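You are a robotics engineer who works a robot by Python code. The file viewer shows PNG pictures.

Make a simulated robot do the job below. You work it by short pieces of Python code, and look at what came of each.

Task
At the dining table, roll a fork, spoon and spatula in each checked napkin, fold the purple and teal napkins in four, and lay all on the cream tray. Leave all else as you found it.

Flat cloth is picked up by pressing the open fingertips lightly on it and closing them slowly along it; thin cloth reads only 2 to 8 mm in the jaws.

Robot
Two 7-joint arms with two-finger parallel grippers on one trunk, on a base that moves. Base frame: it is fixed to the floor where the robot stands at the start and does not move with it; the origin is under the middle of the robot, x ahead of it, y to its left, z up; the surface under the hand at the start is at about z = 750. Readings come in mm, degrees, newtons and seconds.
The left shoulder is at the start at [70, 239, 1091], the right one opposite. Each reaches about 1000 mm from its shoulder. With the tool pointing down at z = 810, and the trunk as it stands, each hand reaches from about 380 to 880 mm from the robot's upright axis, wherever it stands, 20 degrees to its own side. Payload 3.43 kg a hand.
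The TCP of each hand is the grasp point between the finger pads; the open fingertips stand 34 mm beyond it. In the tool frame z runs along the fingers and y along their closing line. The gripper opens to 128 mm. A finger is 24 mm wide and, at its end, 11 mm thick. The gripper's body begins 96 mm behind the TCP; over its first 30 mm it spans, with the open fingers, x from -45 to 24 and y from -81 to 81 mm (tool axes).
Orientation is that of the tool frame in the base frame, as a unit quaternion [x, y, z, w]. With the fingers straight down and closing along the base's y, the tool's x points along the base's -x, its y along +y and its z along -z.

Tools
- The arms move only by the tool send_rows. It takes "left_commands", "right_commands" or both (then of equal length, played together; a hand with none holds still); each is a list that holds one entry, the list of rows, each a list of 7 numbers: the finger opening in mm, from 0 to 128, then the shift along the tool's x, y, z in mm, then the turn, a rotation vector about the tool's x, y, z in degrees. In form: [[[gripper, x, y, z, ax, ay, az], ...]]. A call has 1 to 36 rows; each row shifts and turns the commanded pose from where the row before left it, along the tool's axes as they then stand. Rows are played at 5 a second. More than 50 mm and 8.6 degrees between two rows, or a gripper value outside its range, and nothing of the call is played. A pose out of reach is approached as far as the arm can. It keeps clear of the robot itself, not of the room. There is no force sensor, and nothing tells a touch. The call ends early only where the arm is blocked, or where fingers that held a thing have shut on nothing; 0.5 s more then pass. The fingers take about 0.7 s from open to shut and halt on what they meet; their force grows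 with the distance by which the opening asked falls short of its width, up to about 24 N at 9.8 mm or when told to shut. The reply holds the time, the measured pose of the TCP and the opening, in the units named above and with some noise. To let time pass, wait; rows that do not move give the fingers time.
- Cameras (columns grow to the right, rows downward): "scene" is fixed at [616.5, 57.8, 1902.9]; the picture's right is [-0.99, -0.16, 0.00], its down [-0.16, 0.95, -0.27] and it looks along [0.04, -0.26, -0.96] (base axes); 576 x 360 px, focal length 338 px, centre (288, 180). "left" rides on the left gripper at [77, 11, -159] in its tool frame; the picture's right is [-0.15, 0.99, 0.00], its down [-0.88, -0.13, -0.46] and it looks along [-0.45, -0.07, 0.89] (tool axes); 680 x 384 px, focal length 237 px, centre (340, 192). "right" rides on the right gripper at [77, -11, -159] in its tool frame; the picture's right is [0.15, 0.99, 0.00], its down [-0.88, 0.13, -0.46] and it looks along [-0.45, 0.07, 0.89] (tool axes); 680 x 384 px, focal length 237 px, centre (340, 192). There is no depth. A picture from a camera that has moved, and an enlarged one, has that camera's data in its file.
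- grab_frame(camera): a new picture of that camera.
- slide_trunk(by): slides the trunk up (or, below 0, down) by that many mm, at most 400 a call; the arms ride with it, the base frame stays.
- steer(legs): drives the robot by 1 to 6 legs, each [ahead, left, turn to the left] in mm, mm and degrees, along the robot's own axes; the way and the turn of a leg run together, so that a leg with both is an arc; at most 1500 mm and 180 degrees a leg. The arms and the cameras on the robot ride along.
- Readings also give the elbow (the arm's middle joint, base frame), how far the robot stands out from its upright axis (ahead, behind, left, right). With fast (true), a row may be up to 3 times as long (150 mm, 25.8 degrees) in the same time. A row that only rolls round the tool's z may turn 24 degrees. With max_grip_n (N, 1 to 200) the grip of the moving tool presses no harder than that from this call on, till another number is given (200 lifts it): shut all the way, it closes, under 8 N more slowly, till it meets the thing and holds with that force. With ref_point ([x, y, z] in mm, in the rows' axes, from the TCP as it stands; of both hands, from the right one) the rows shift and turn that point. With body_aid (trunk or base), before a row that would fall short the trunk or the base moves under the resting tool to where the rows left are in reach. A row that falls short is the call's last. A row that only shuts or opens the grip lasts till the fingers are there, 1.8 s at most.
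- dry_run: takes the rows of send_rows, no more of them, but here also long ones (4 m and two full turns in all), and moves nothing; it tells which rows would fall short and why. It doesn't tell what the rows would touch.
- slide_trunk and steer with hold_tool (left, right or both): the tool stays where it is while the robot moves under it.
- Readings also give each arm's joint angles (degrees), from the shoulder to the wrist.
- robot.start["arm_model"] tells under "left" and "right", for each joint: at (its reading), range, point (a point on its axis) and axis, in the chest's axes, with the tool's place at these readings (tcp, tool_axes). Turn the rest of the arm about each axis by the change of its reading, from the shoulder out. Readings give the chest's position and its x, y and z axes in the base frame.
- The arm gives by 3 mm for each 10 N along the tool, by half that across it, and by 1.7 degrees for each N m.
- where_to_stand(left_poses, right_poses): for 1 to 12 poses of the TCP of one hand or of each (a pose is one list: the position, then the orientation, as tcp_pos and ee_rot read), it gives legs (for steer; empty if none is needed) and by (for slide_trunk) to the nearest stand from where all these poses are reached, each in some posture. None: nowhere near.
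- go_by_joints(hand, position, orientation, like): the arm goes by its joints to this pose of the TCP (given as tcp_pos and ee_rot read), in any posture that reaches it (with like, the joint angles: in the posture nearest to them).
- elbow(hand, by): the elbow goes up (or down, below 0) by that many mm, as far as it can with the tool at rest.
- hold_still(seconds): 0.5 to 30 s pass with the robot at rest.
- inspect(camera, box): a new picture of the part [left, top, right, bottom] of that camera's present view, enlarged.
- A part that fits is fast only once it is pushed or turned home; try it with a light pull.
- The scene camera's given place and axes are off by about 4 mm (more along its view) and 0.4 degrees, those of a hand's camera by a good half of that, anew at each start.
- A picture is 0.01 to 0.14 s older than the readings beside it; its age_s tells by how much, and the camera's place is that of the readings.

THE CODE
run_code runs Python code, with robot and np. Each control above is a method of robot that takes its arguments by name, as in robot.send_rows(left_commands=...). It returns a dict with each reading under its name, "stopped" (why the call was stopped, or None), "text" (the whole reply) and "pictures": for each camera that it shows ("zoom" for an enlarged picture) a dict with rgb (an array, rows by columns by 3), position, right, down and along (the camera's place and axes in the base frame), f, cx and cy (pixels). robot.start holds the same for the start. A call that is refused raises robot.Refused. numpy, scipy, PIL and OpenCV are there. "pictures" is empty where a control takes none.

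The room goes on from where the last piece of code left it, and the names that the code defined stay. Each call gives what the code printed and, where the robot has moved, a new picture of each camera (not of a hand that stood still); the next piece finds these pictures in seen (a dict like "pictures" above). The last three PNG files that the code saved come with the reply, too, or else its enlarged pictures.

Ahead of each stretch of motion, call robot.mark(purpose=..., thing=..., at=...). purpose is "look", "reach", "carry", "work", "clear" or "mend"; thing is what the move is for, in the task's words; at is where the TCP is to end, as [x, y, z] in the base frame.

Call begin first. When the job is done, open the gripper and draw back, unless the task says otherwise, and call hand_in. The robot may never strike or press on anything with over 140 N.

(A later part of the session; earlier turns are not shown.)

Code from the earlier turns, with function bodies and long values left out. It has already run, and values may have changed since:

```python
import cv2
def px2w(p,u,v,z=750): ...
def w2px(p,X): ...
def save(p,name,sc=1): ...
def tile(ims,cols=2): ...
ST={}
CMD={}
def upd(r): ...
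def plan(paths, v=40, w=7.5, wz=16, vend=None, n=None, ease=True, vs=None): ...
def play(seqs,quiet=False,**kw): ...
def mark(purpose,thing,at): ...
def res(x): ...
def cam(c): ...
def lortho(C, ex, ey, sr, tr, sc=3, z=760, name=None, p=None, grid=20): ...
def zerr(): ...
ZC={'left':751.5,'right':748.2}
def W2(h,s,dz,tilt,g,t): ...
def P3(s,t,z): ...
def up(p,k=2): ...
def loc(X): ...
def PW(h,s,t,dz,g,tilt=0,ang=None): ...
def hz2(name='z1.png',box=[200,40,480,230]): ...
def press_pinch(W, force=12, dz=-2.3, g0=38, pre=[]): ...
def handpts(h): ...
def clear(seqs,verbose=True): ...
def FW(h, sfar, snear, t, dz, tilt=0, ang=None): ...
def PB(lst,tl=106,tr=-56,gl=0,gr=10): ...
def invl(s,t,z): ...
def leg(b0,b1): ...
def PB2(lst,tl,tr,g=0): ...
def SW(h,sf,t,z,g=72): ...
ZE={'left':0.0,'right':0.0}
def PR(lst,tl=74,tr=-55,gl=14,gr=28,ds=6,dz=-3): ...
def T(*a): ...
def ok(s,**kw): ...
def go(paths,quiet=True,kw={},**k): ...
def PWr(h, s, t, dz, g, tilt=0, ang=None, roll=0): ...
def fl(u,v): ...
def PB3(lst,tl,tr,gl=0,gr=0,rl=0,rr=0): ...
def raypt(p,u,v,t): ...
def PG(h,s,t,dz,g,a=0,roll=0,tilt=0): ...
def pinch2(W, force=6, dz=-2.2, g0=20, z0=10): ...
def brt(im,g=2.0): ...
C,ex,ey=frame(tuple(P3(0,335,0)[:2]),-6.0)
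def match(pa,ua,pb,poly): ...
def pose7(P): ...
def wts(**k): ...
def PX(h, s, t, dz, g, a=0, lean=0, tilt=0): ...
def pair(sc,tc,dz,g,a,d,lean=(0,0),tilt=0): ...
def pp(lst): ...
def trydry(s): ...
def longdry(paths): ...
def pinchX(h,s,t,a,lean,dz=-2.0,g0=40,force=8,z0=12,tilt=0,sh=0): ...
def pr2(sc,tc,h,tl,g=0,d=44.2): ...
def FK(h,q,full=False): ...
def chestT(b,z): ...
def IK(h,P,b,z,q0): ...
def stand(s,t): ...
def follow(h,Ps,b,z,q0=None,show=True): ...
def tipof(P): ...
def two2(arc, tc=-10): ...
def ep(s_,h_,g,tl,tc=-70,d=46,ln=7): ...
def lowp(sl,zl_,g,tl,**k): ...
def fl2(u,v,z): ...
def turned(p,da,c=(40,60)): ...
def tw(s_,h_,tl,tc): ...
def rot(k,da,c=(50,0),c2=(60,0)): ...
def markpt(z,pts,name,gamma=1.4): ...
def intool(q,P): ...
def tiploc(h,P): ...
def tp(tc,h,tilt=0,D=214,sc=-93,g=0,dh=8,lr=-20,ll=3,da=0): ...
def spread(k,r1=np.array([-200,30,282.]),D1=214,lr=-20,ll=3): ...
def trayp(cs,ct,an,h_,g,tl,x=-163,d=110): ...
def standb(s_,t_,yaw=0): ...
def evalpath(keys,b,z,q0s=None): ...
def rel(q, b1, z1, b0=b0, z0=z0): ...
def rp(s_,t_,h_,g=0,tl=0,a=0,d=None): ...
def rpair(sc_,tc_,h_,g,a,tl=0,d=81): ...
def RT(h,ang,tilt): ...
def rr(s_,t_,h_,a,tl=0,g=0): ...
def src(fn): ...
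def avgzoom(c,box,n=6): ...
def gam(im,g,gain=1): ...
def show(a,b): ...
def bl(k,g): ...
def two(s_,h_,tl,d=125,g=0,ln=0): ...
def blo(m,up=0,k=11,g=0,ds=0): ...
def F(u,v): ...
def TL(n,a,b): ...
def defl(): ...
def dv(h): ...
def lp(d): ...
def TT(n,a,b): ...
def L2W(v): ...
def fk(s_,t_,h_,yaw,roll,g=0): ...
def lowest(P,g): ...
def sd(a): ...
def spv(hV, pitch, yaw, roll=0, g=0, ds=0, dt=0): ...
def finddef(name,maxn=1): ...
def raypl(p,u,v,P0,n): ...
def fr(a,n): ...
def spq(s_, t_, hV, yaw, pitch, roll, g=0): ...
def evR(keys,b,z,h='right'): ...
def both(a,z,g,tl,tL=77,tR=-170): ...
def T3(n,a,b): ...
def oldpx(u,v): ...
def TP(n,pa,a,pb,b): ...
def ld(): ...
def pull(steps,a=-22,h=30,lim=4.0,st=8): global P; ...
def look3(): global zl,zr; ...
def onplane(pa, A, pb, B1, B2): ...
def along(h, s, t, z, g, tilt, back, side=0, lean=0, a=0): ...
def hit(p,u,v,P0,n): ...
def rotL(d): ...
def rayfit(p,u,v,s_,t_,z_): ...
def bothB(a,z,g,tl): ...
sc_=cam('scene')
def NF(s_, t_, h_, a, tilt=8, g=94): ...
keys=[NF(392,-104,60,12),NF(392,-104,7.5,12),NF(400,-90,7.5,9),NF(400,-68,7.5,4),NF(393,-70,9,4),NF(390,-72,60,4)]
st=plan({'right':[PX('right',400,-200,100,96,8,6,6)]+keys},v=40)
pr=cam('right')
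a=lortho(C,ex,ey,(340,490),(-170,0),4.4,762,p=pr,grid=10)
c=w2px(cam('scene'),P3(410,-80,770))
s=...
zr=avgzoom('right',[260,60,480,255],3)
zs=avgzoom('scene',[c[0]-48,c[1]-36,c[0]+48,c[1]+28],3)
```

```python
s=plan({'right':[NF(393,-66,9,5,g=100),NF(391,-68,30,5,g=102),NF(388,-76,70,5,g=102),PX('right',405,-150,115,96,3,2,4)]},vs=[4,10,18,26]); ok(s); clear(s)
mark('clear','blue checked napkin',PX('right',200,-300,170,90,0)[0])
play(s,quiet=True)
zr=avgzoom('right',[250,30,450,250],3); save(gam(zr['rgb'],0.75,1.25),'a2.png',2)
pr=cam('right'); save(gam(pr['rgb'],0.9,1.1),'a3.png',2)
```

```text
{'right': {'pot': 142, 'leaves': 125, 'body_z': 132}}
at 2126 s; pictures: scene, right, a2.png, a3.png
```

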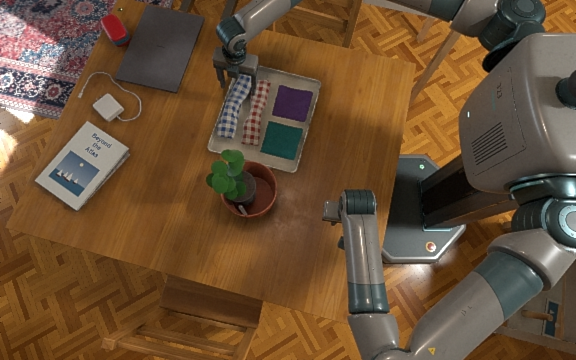

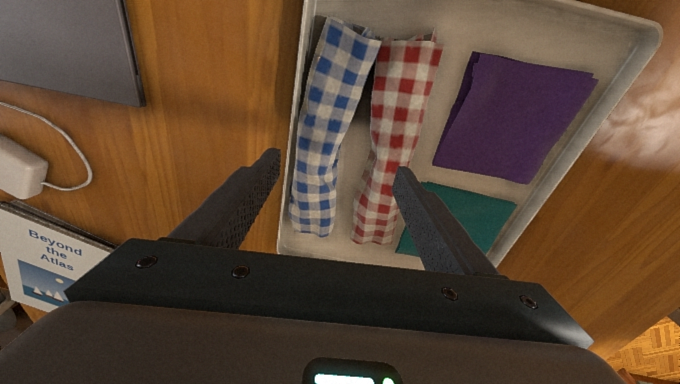

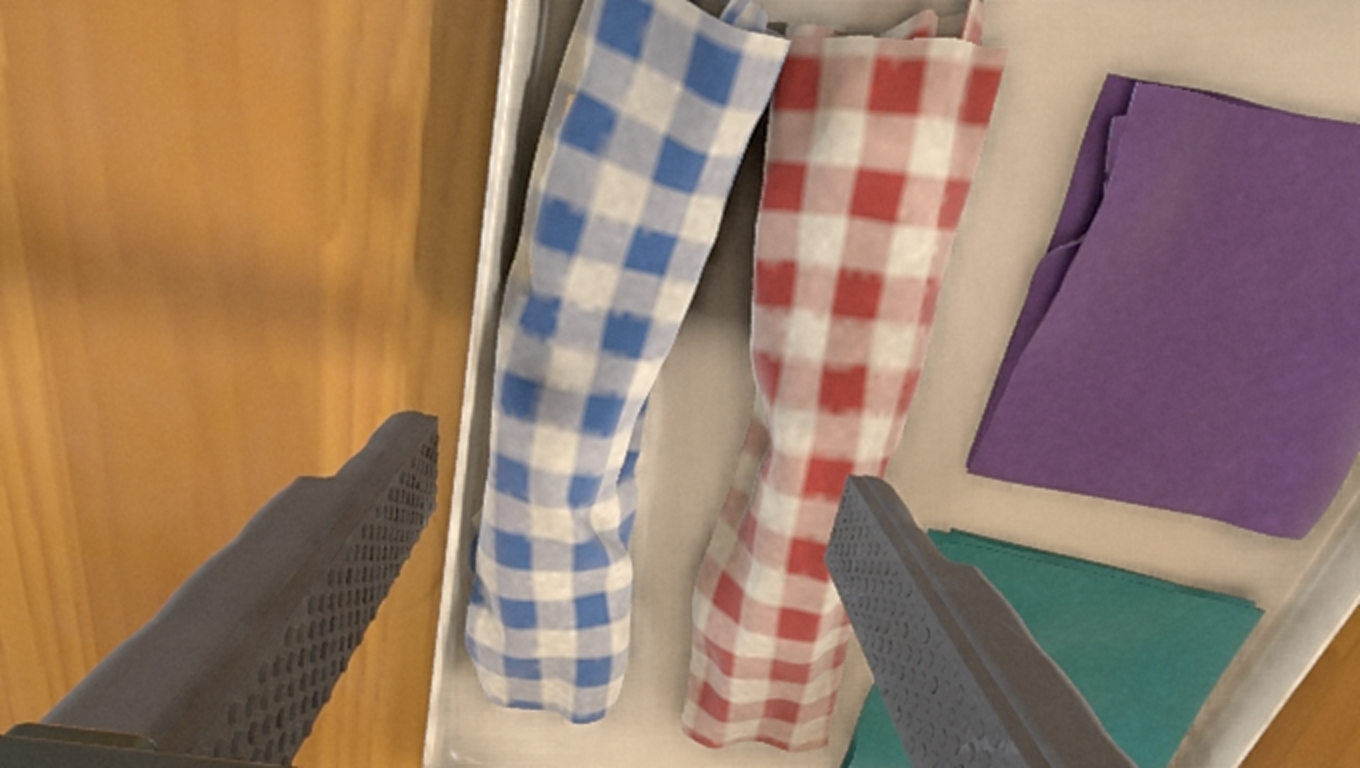

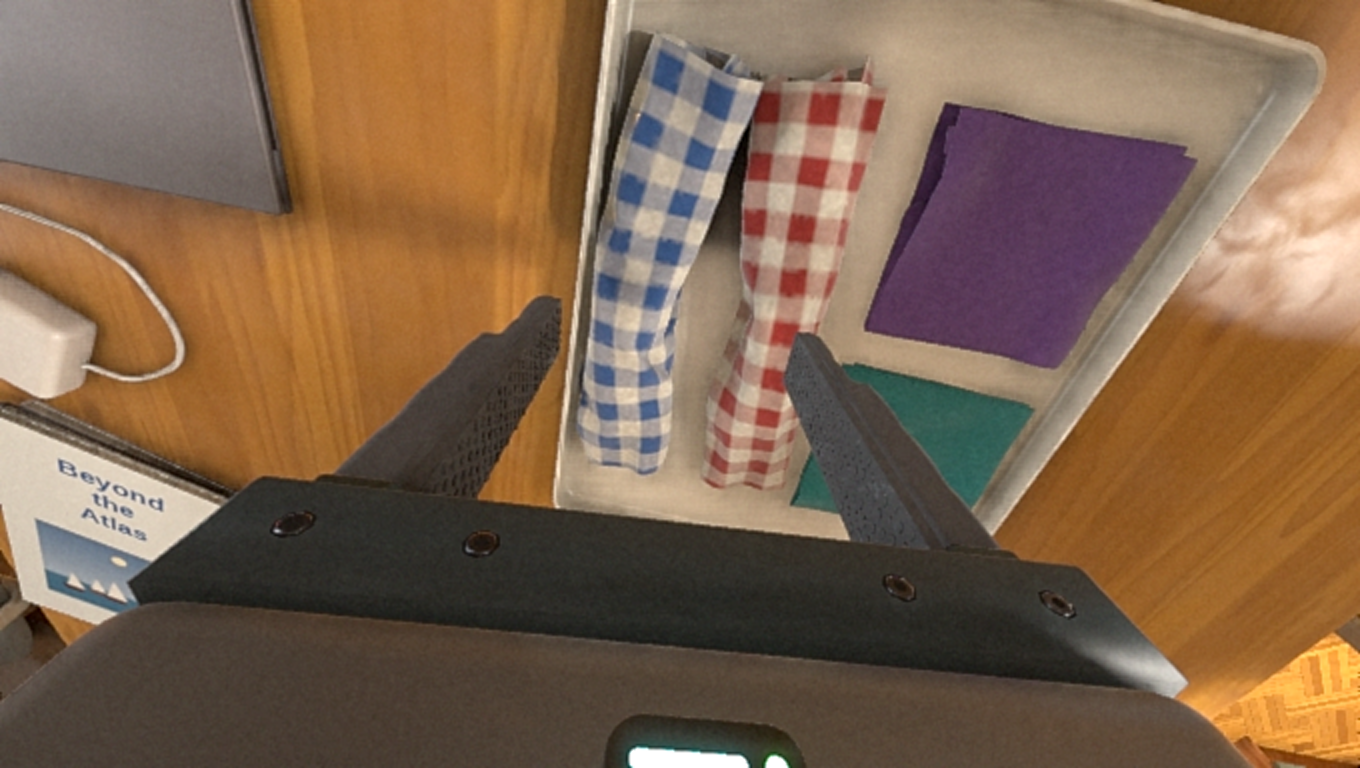

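```python
zr=avgzoom('right',[285,25,365,120],8); save(gam(zr['rgb'],0.7,1.25),'a2.png',2)
c1=w2px(cam('scene'),P3(440,-190,775))
zsA=avgzoom('scene',[c1[0]-24,c1[1]-15,c1[0]+24,c1[1]+15],6); save(gam(zsA['rgb'],0.7,1.25),'a1.png',2)
```

```text
at 2126 s; pictures: a2.png, a1.png
```

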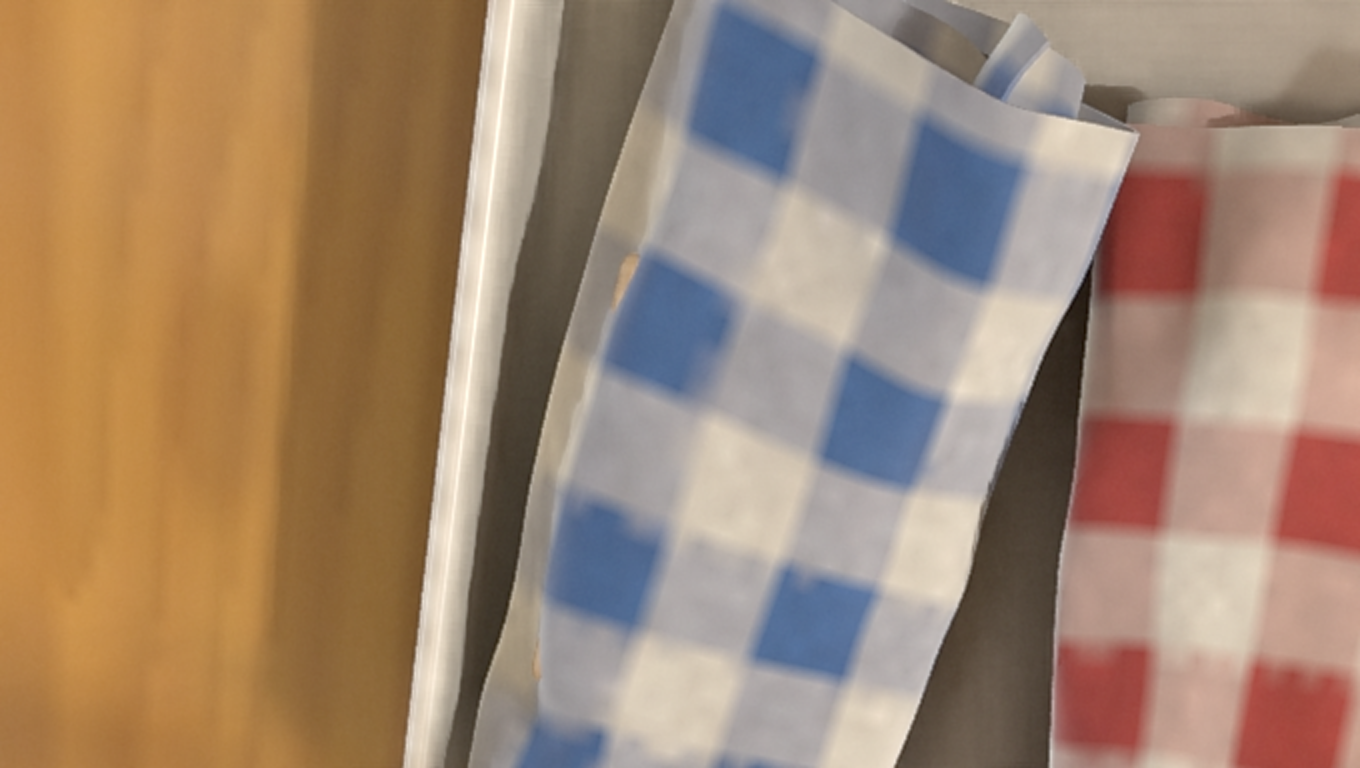

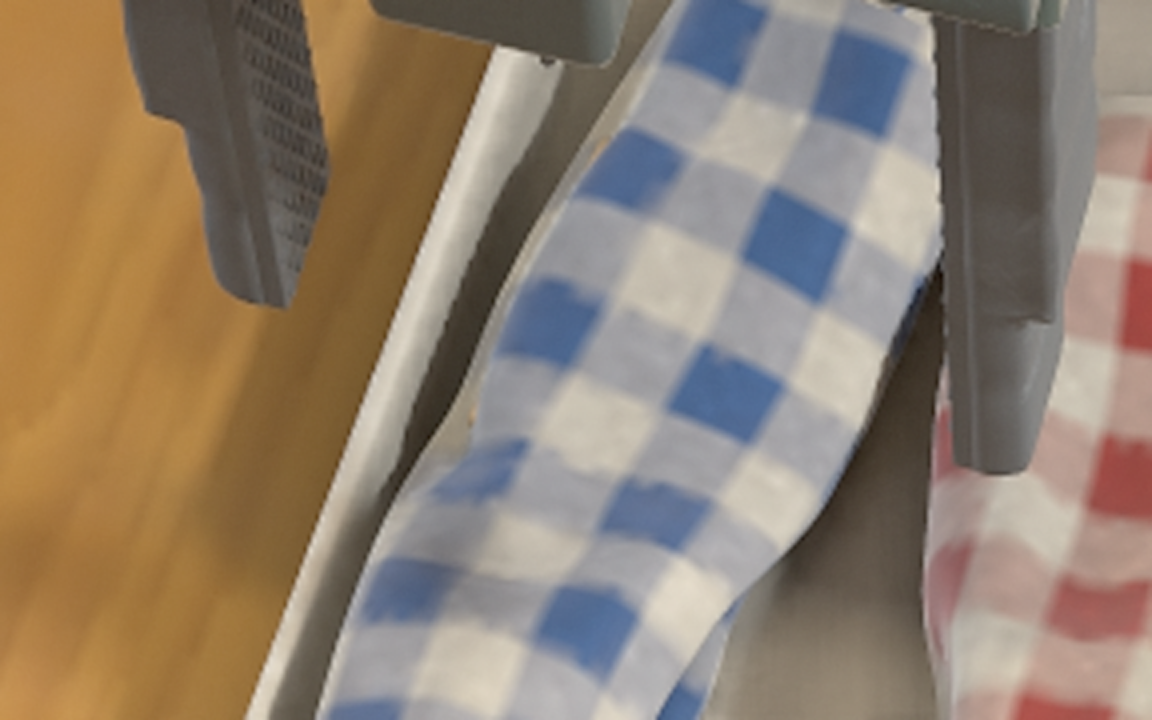

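```python
pl0,rl0,_=CMD['left']
s=plan({'right':[PX('right',300,-230,165,100,2,2,2),PX('right',60,-330,185,110,0)],'left':[(pl0+np.array([0,0,15]),rl0,70),(pl0+np.array([0,0,35]),rl0,110)]},vs=[34,38]); ok(s); clear(s)
mark('clear','blue checked napkin',s['right'][-1][0])
play(s,quiet=True)
r=robot.hold_still(seconds=2); upd(r)
im=lortho(C,ex,ey,(125,490),(-340,80),2.6,762,'o1.png',grid=0)
a0=robot.start['pictures']['scene']['rgb']; a1=cam('scene')['rgb']
save(tile([np.array(a0),np.array(a1)],cols=1),'a1.png',2)
print(ST['left_opening'], ST['right_opening'])
```

```text
{'right': {'pot': 248, 'leaves': 226, 'body_z': 245}, 'left': {'pot': 174, 'leaves': 205, 'body_z': 269}}
110.9 108.6
at 2132 s; pictures: scene, right, left, o1.png, a1.png
```

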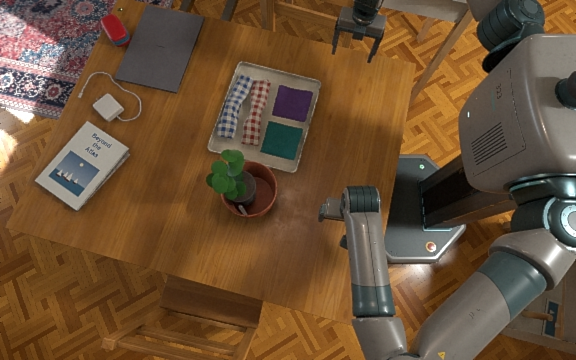

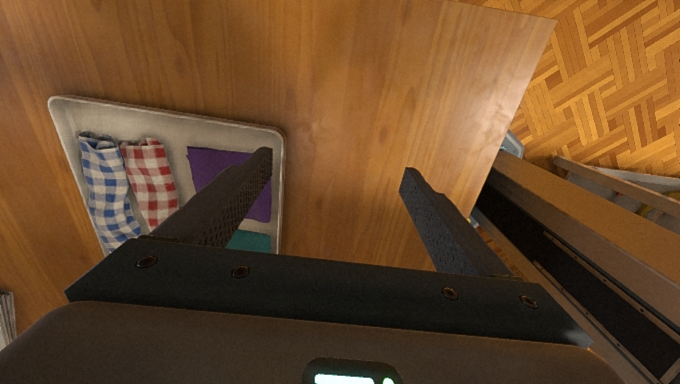

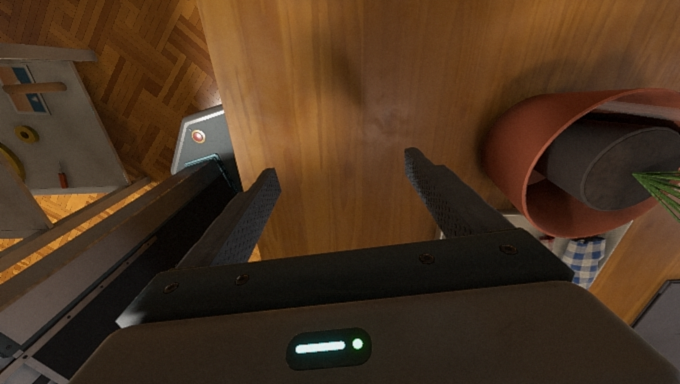

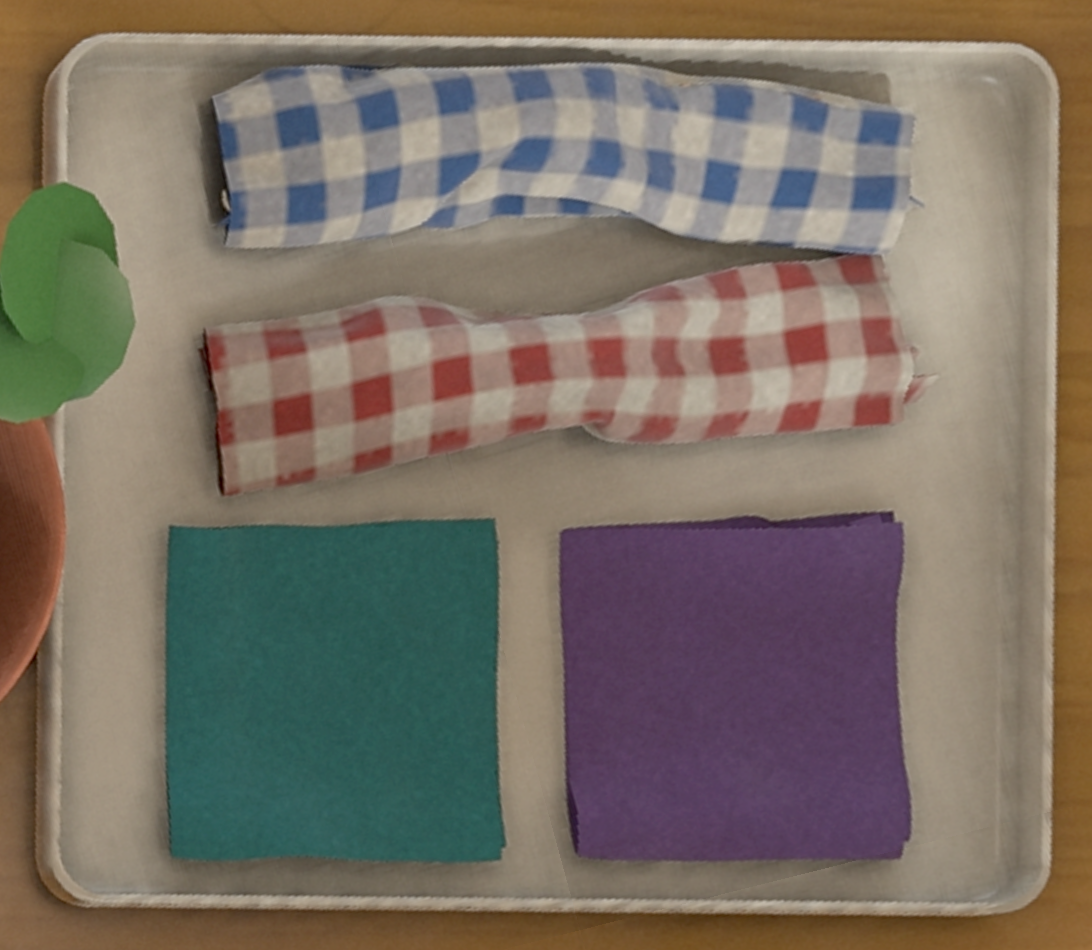

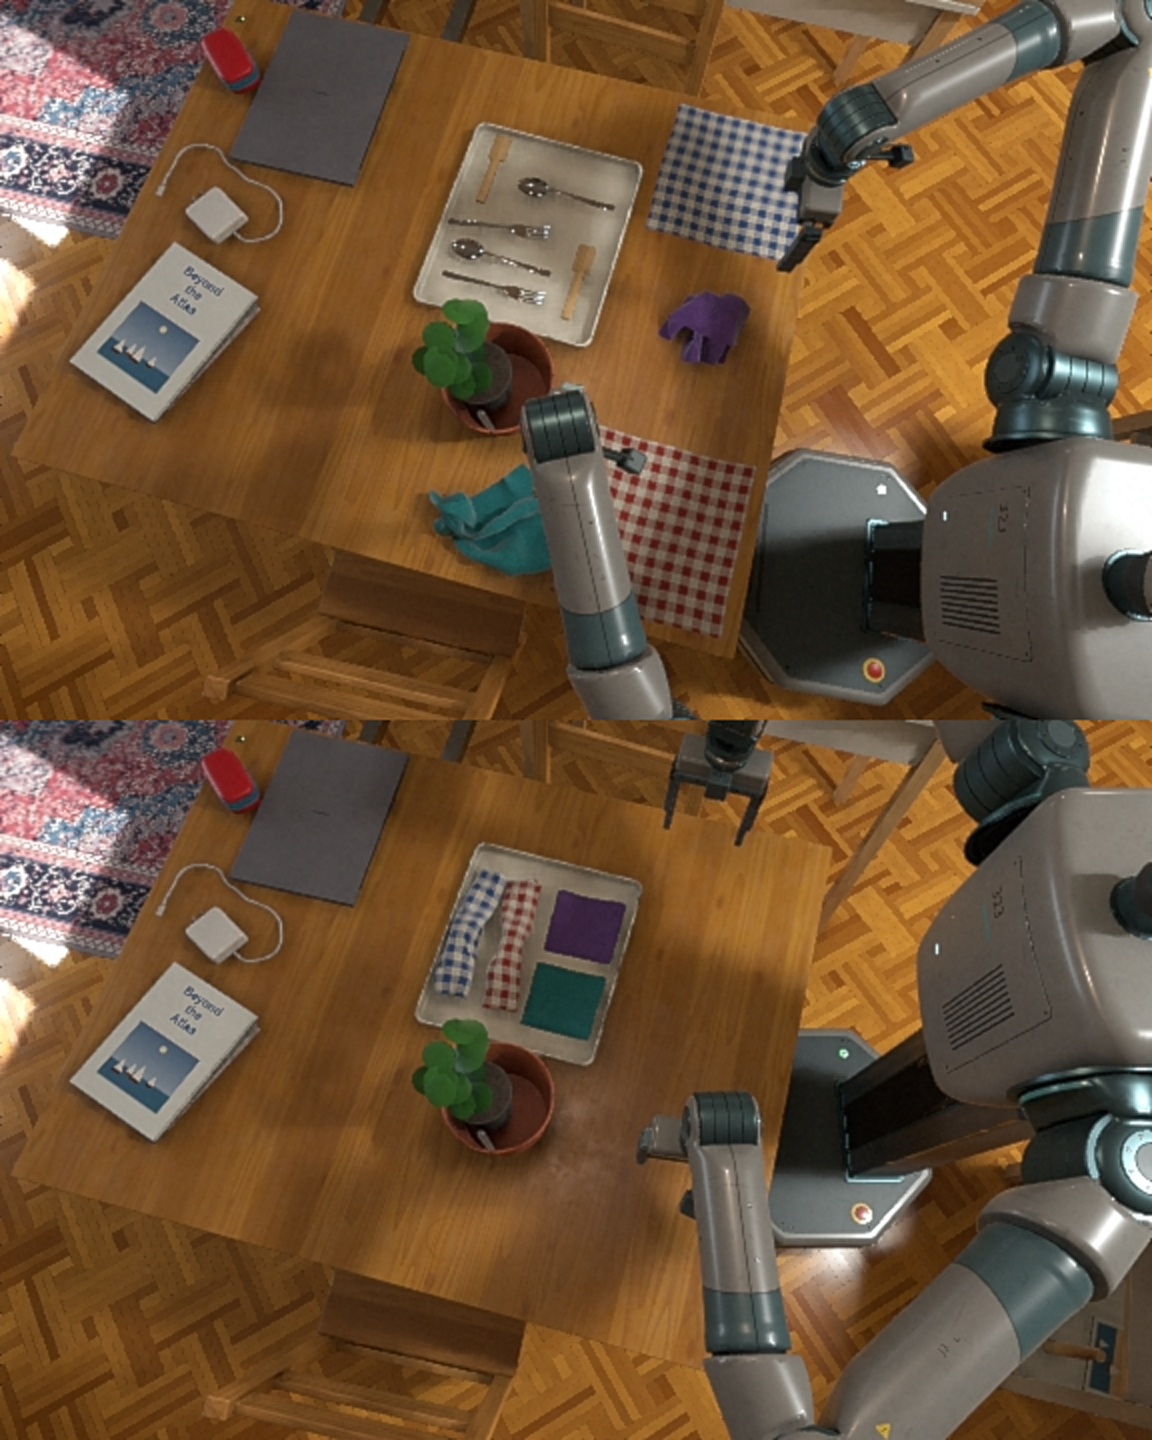

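```python
a0=np.array(robot.start['pictures']['scene']['rgb']); a1=np.mean([cam('scene')['rgb'] for _ in range(4)],0).astype(np.uint8)
def cr(a,b,k=5): return cv2.resize(gam(a[b[1]:b[3],b[0]:b[2]],0.7,1.3),None,fx=k,fy=k,interpolation=cv2.INTER_CUBIC)
b=(80,255,300,360); save(tile([cr(a0,b),cr(a1,b)],cols=1),'a1.png')
b=(180,0,500,70); save(tile([cr(a0,b,4),cr(a1,b,4)],cols=1),'a2.png')
d=np.abs(cv2.GaussianBlur(a0,(3,3),0).astype(int)-cv2.GaussianBlur(a1,(3,3),0).astype(int)).sum(2); save(np.clip(d*3,0,255).astype(np.uint8),'a3.png',2)
```

```text
at 2132 s; pictures: a1.png, a2.png, a3.png
```

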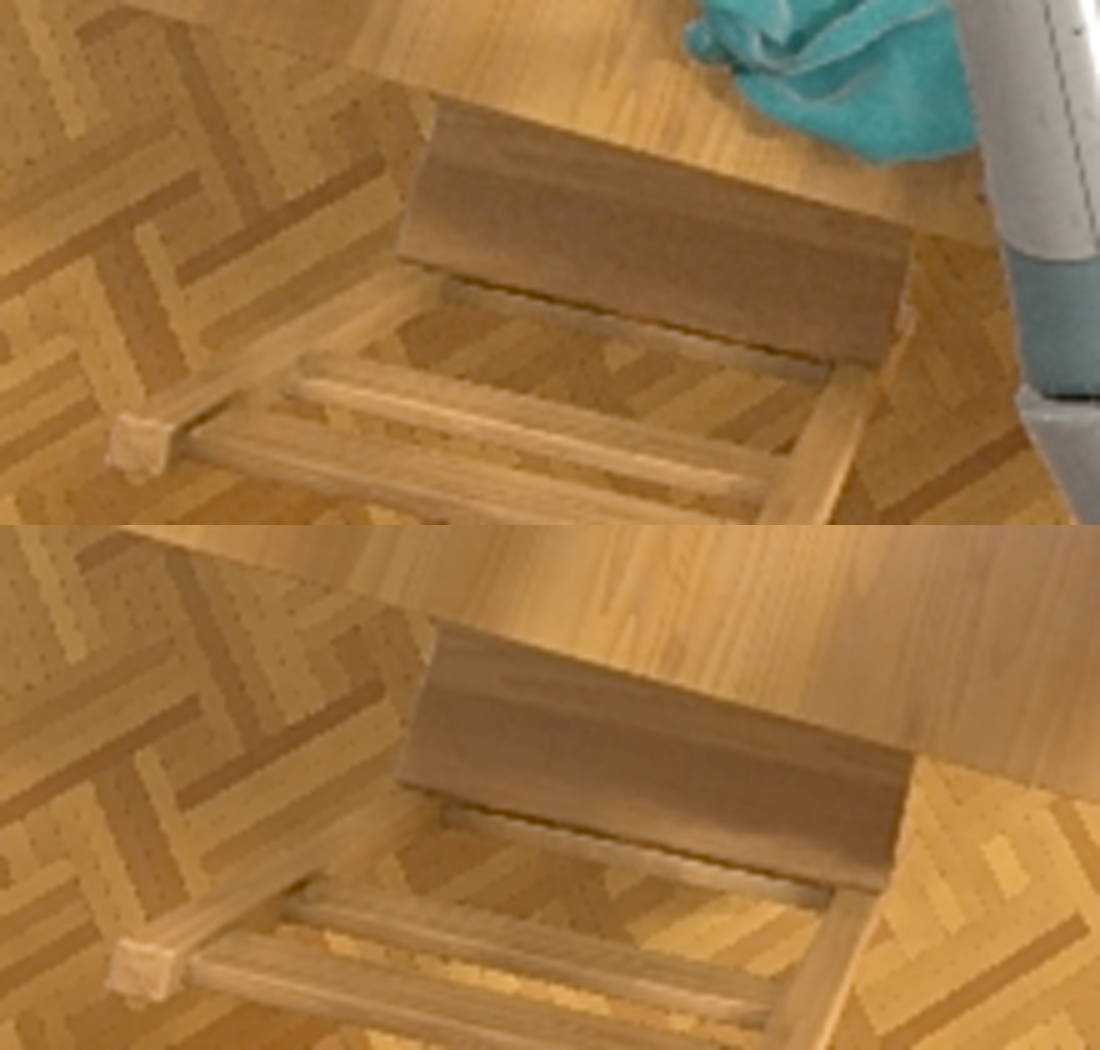

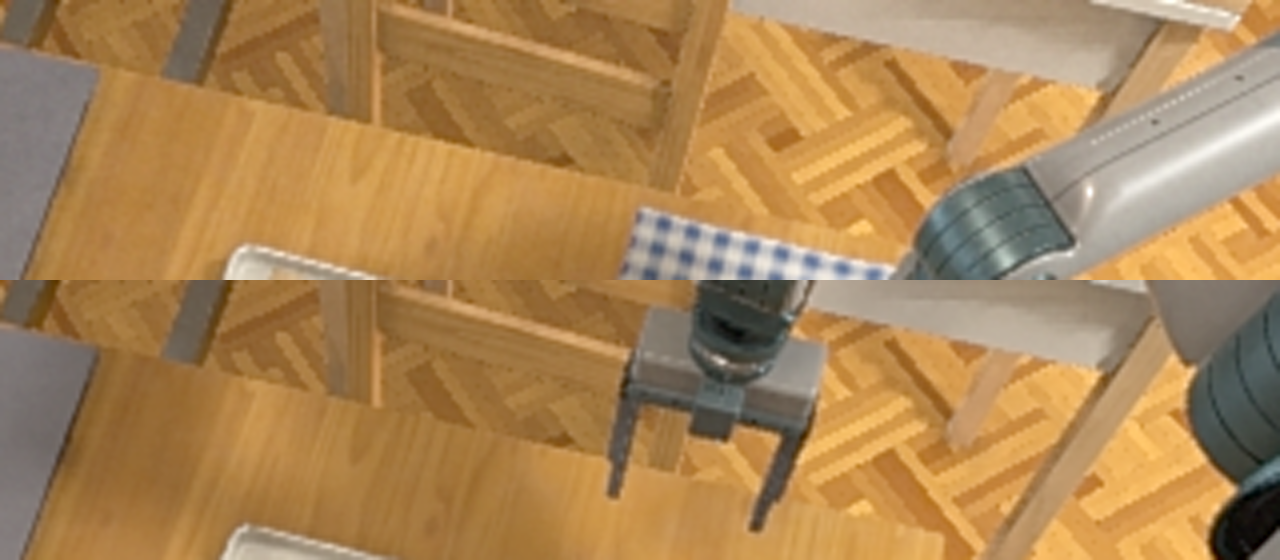

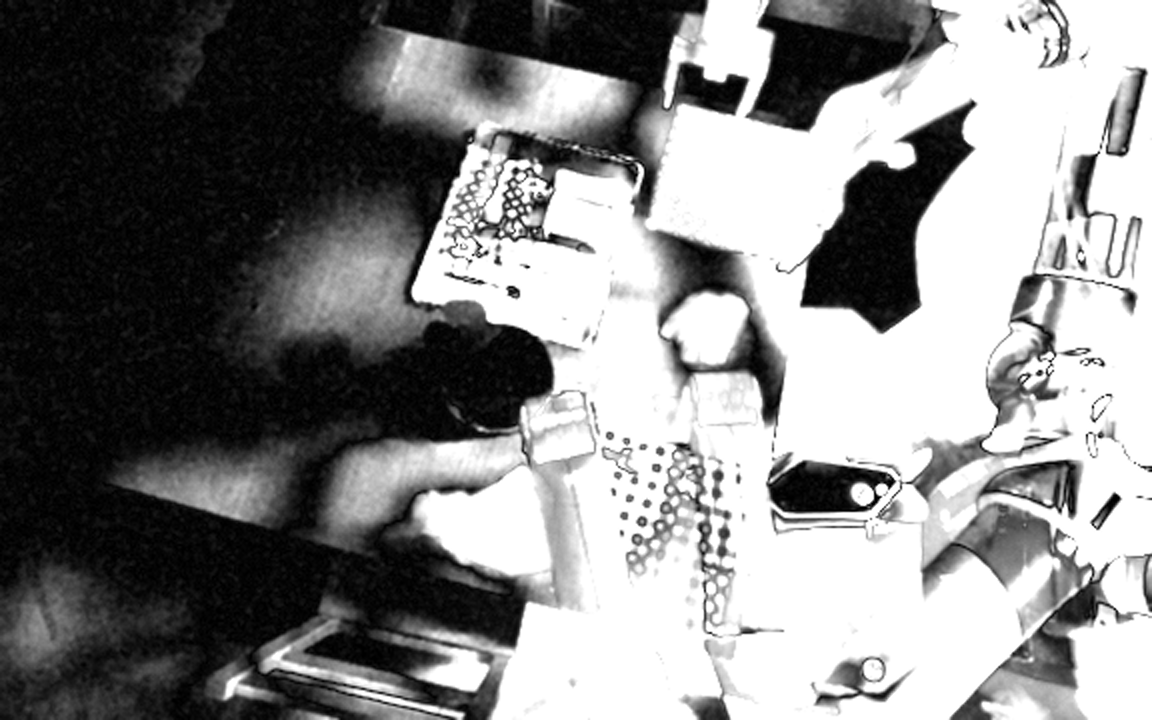

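Request:
hand_in()

```text
Handed in.
```

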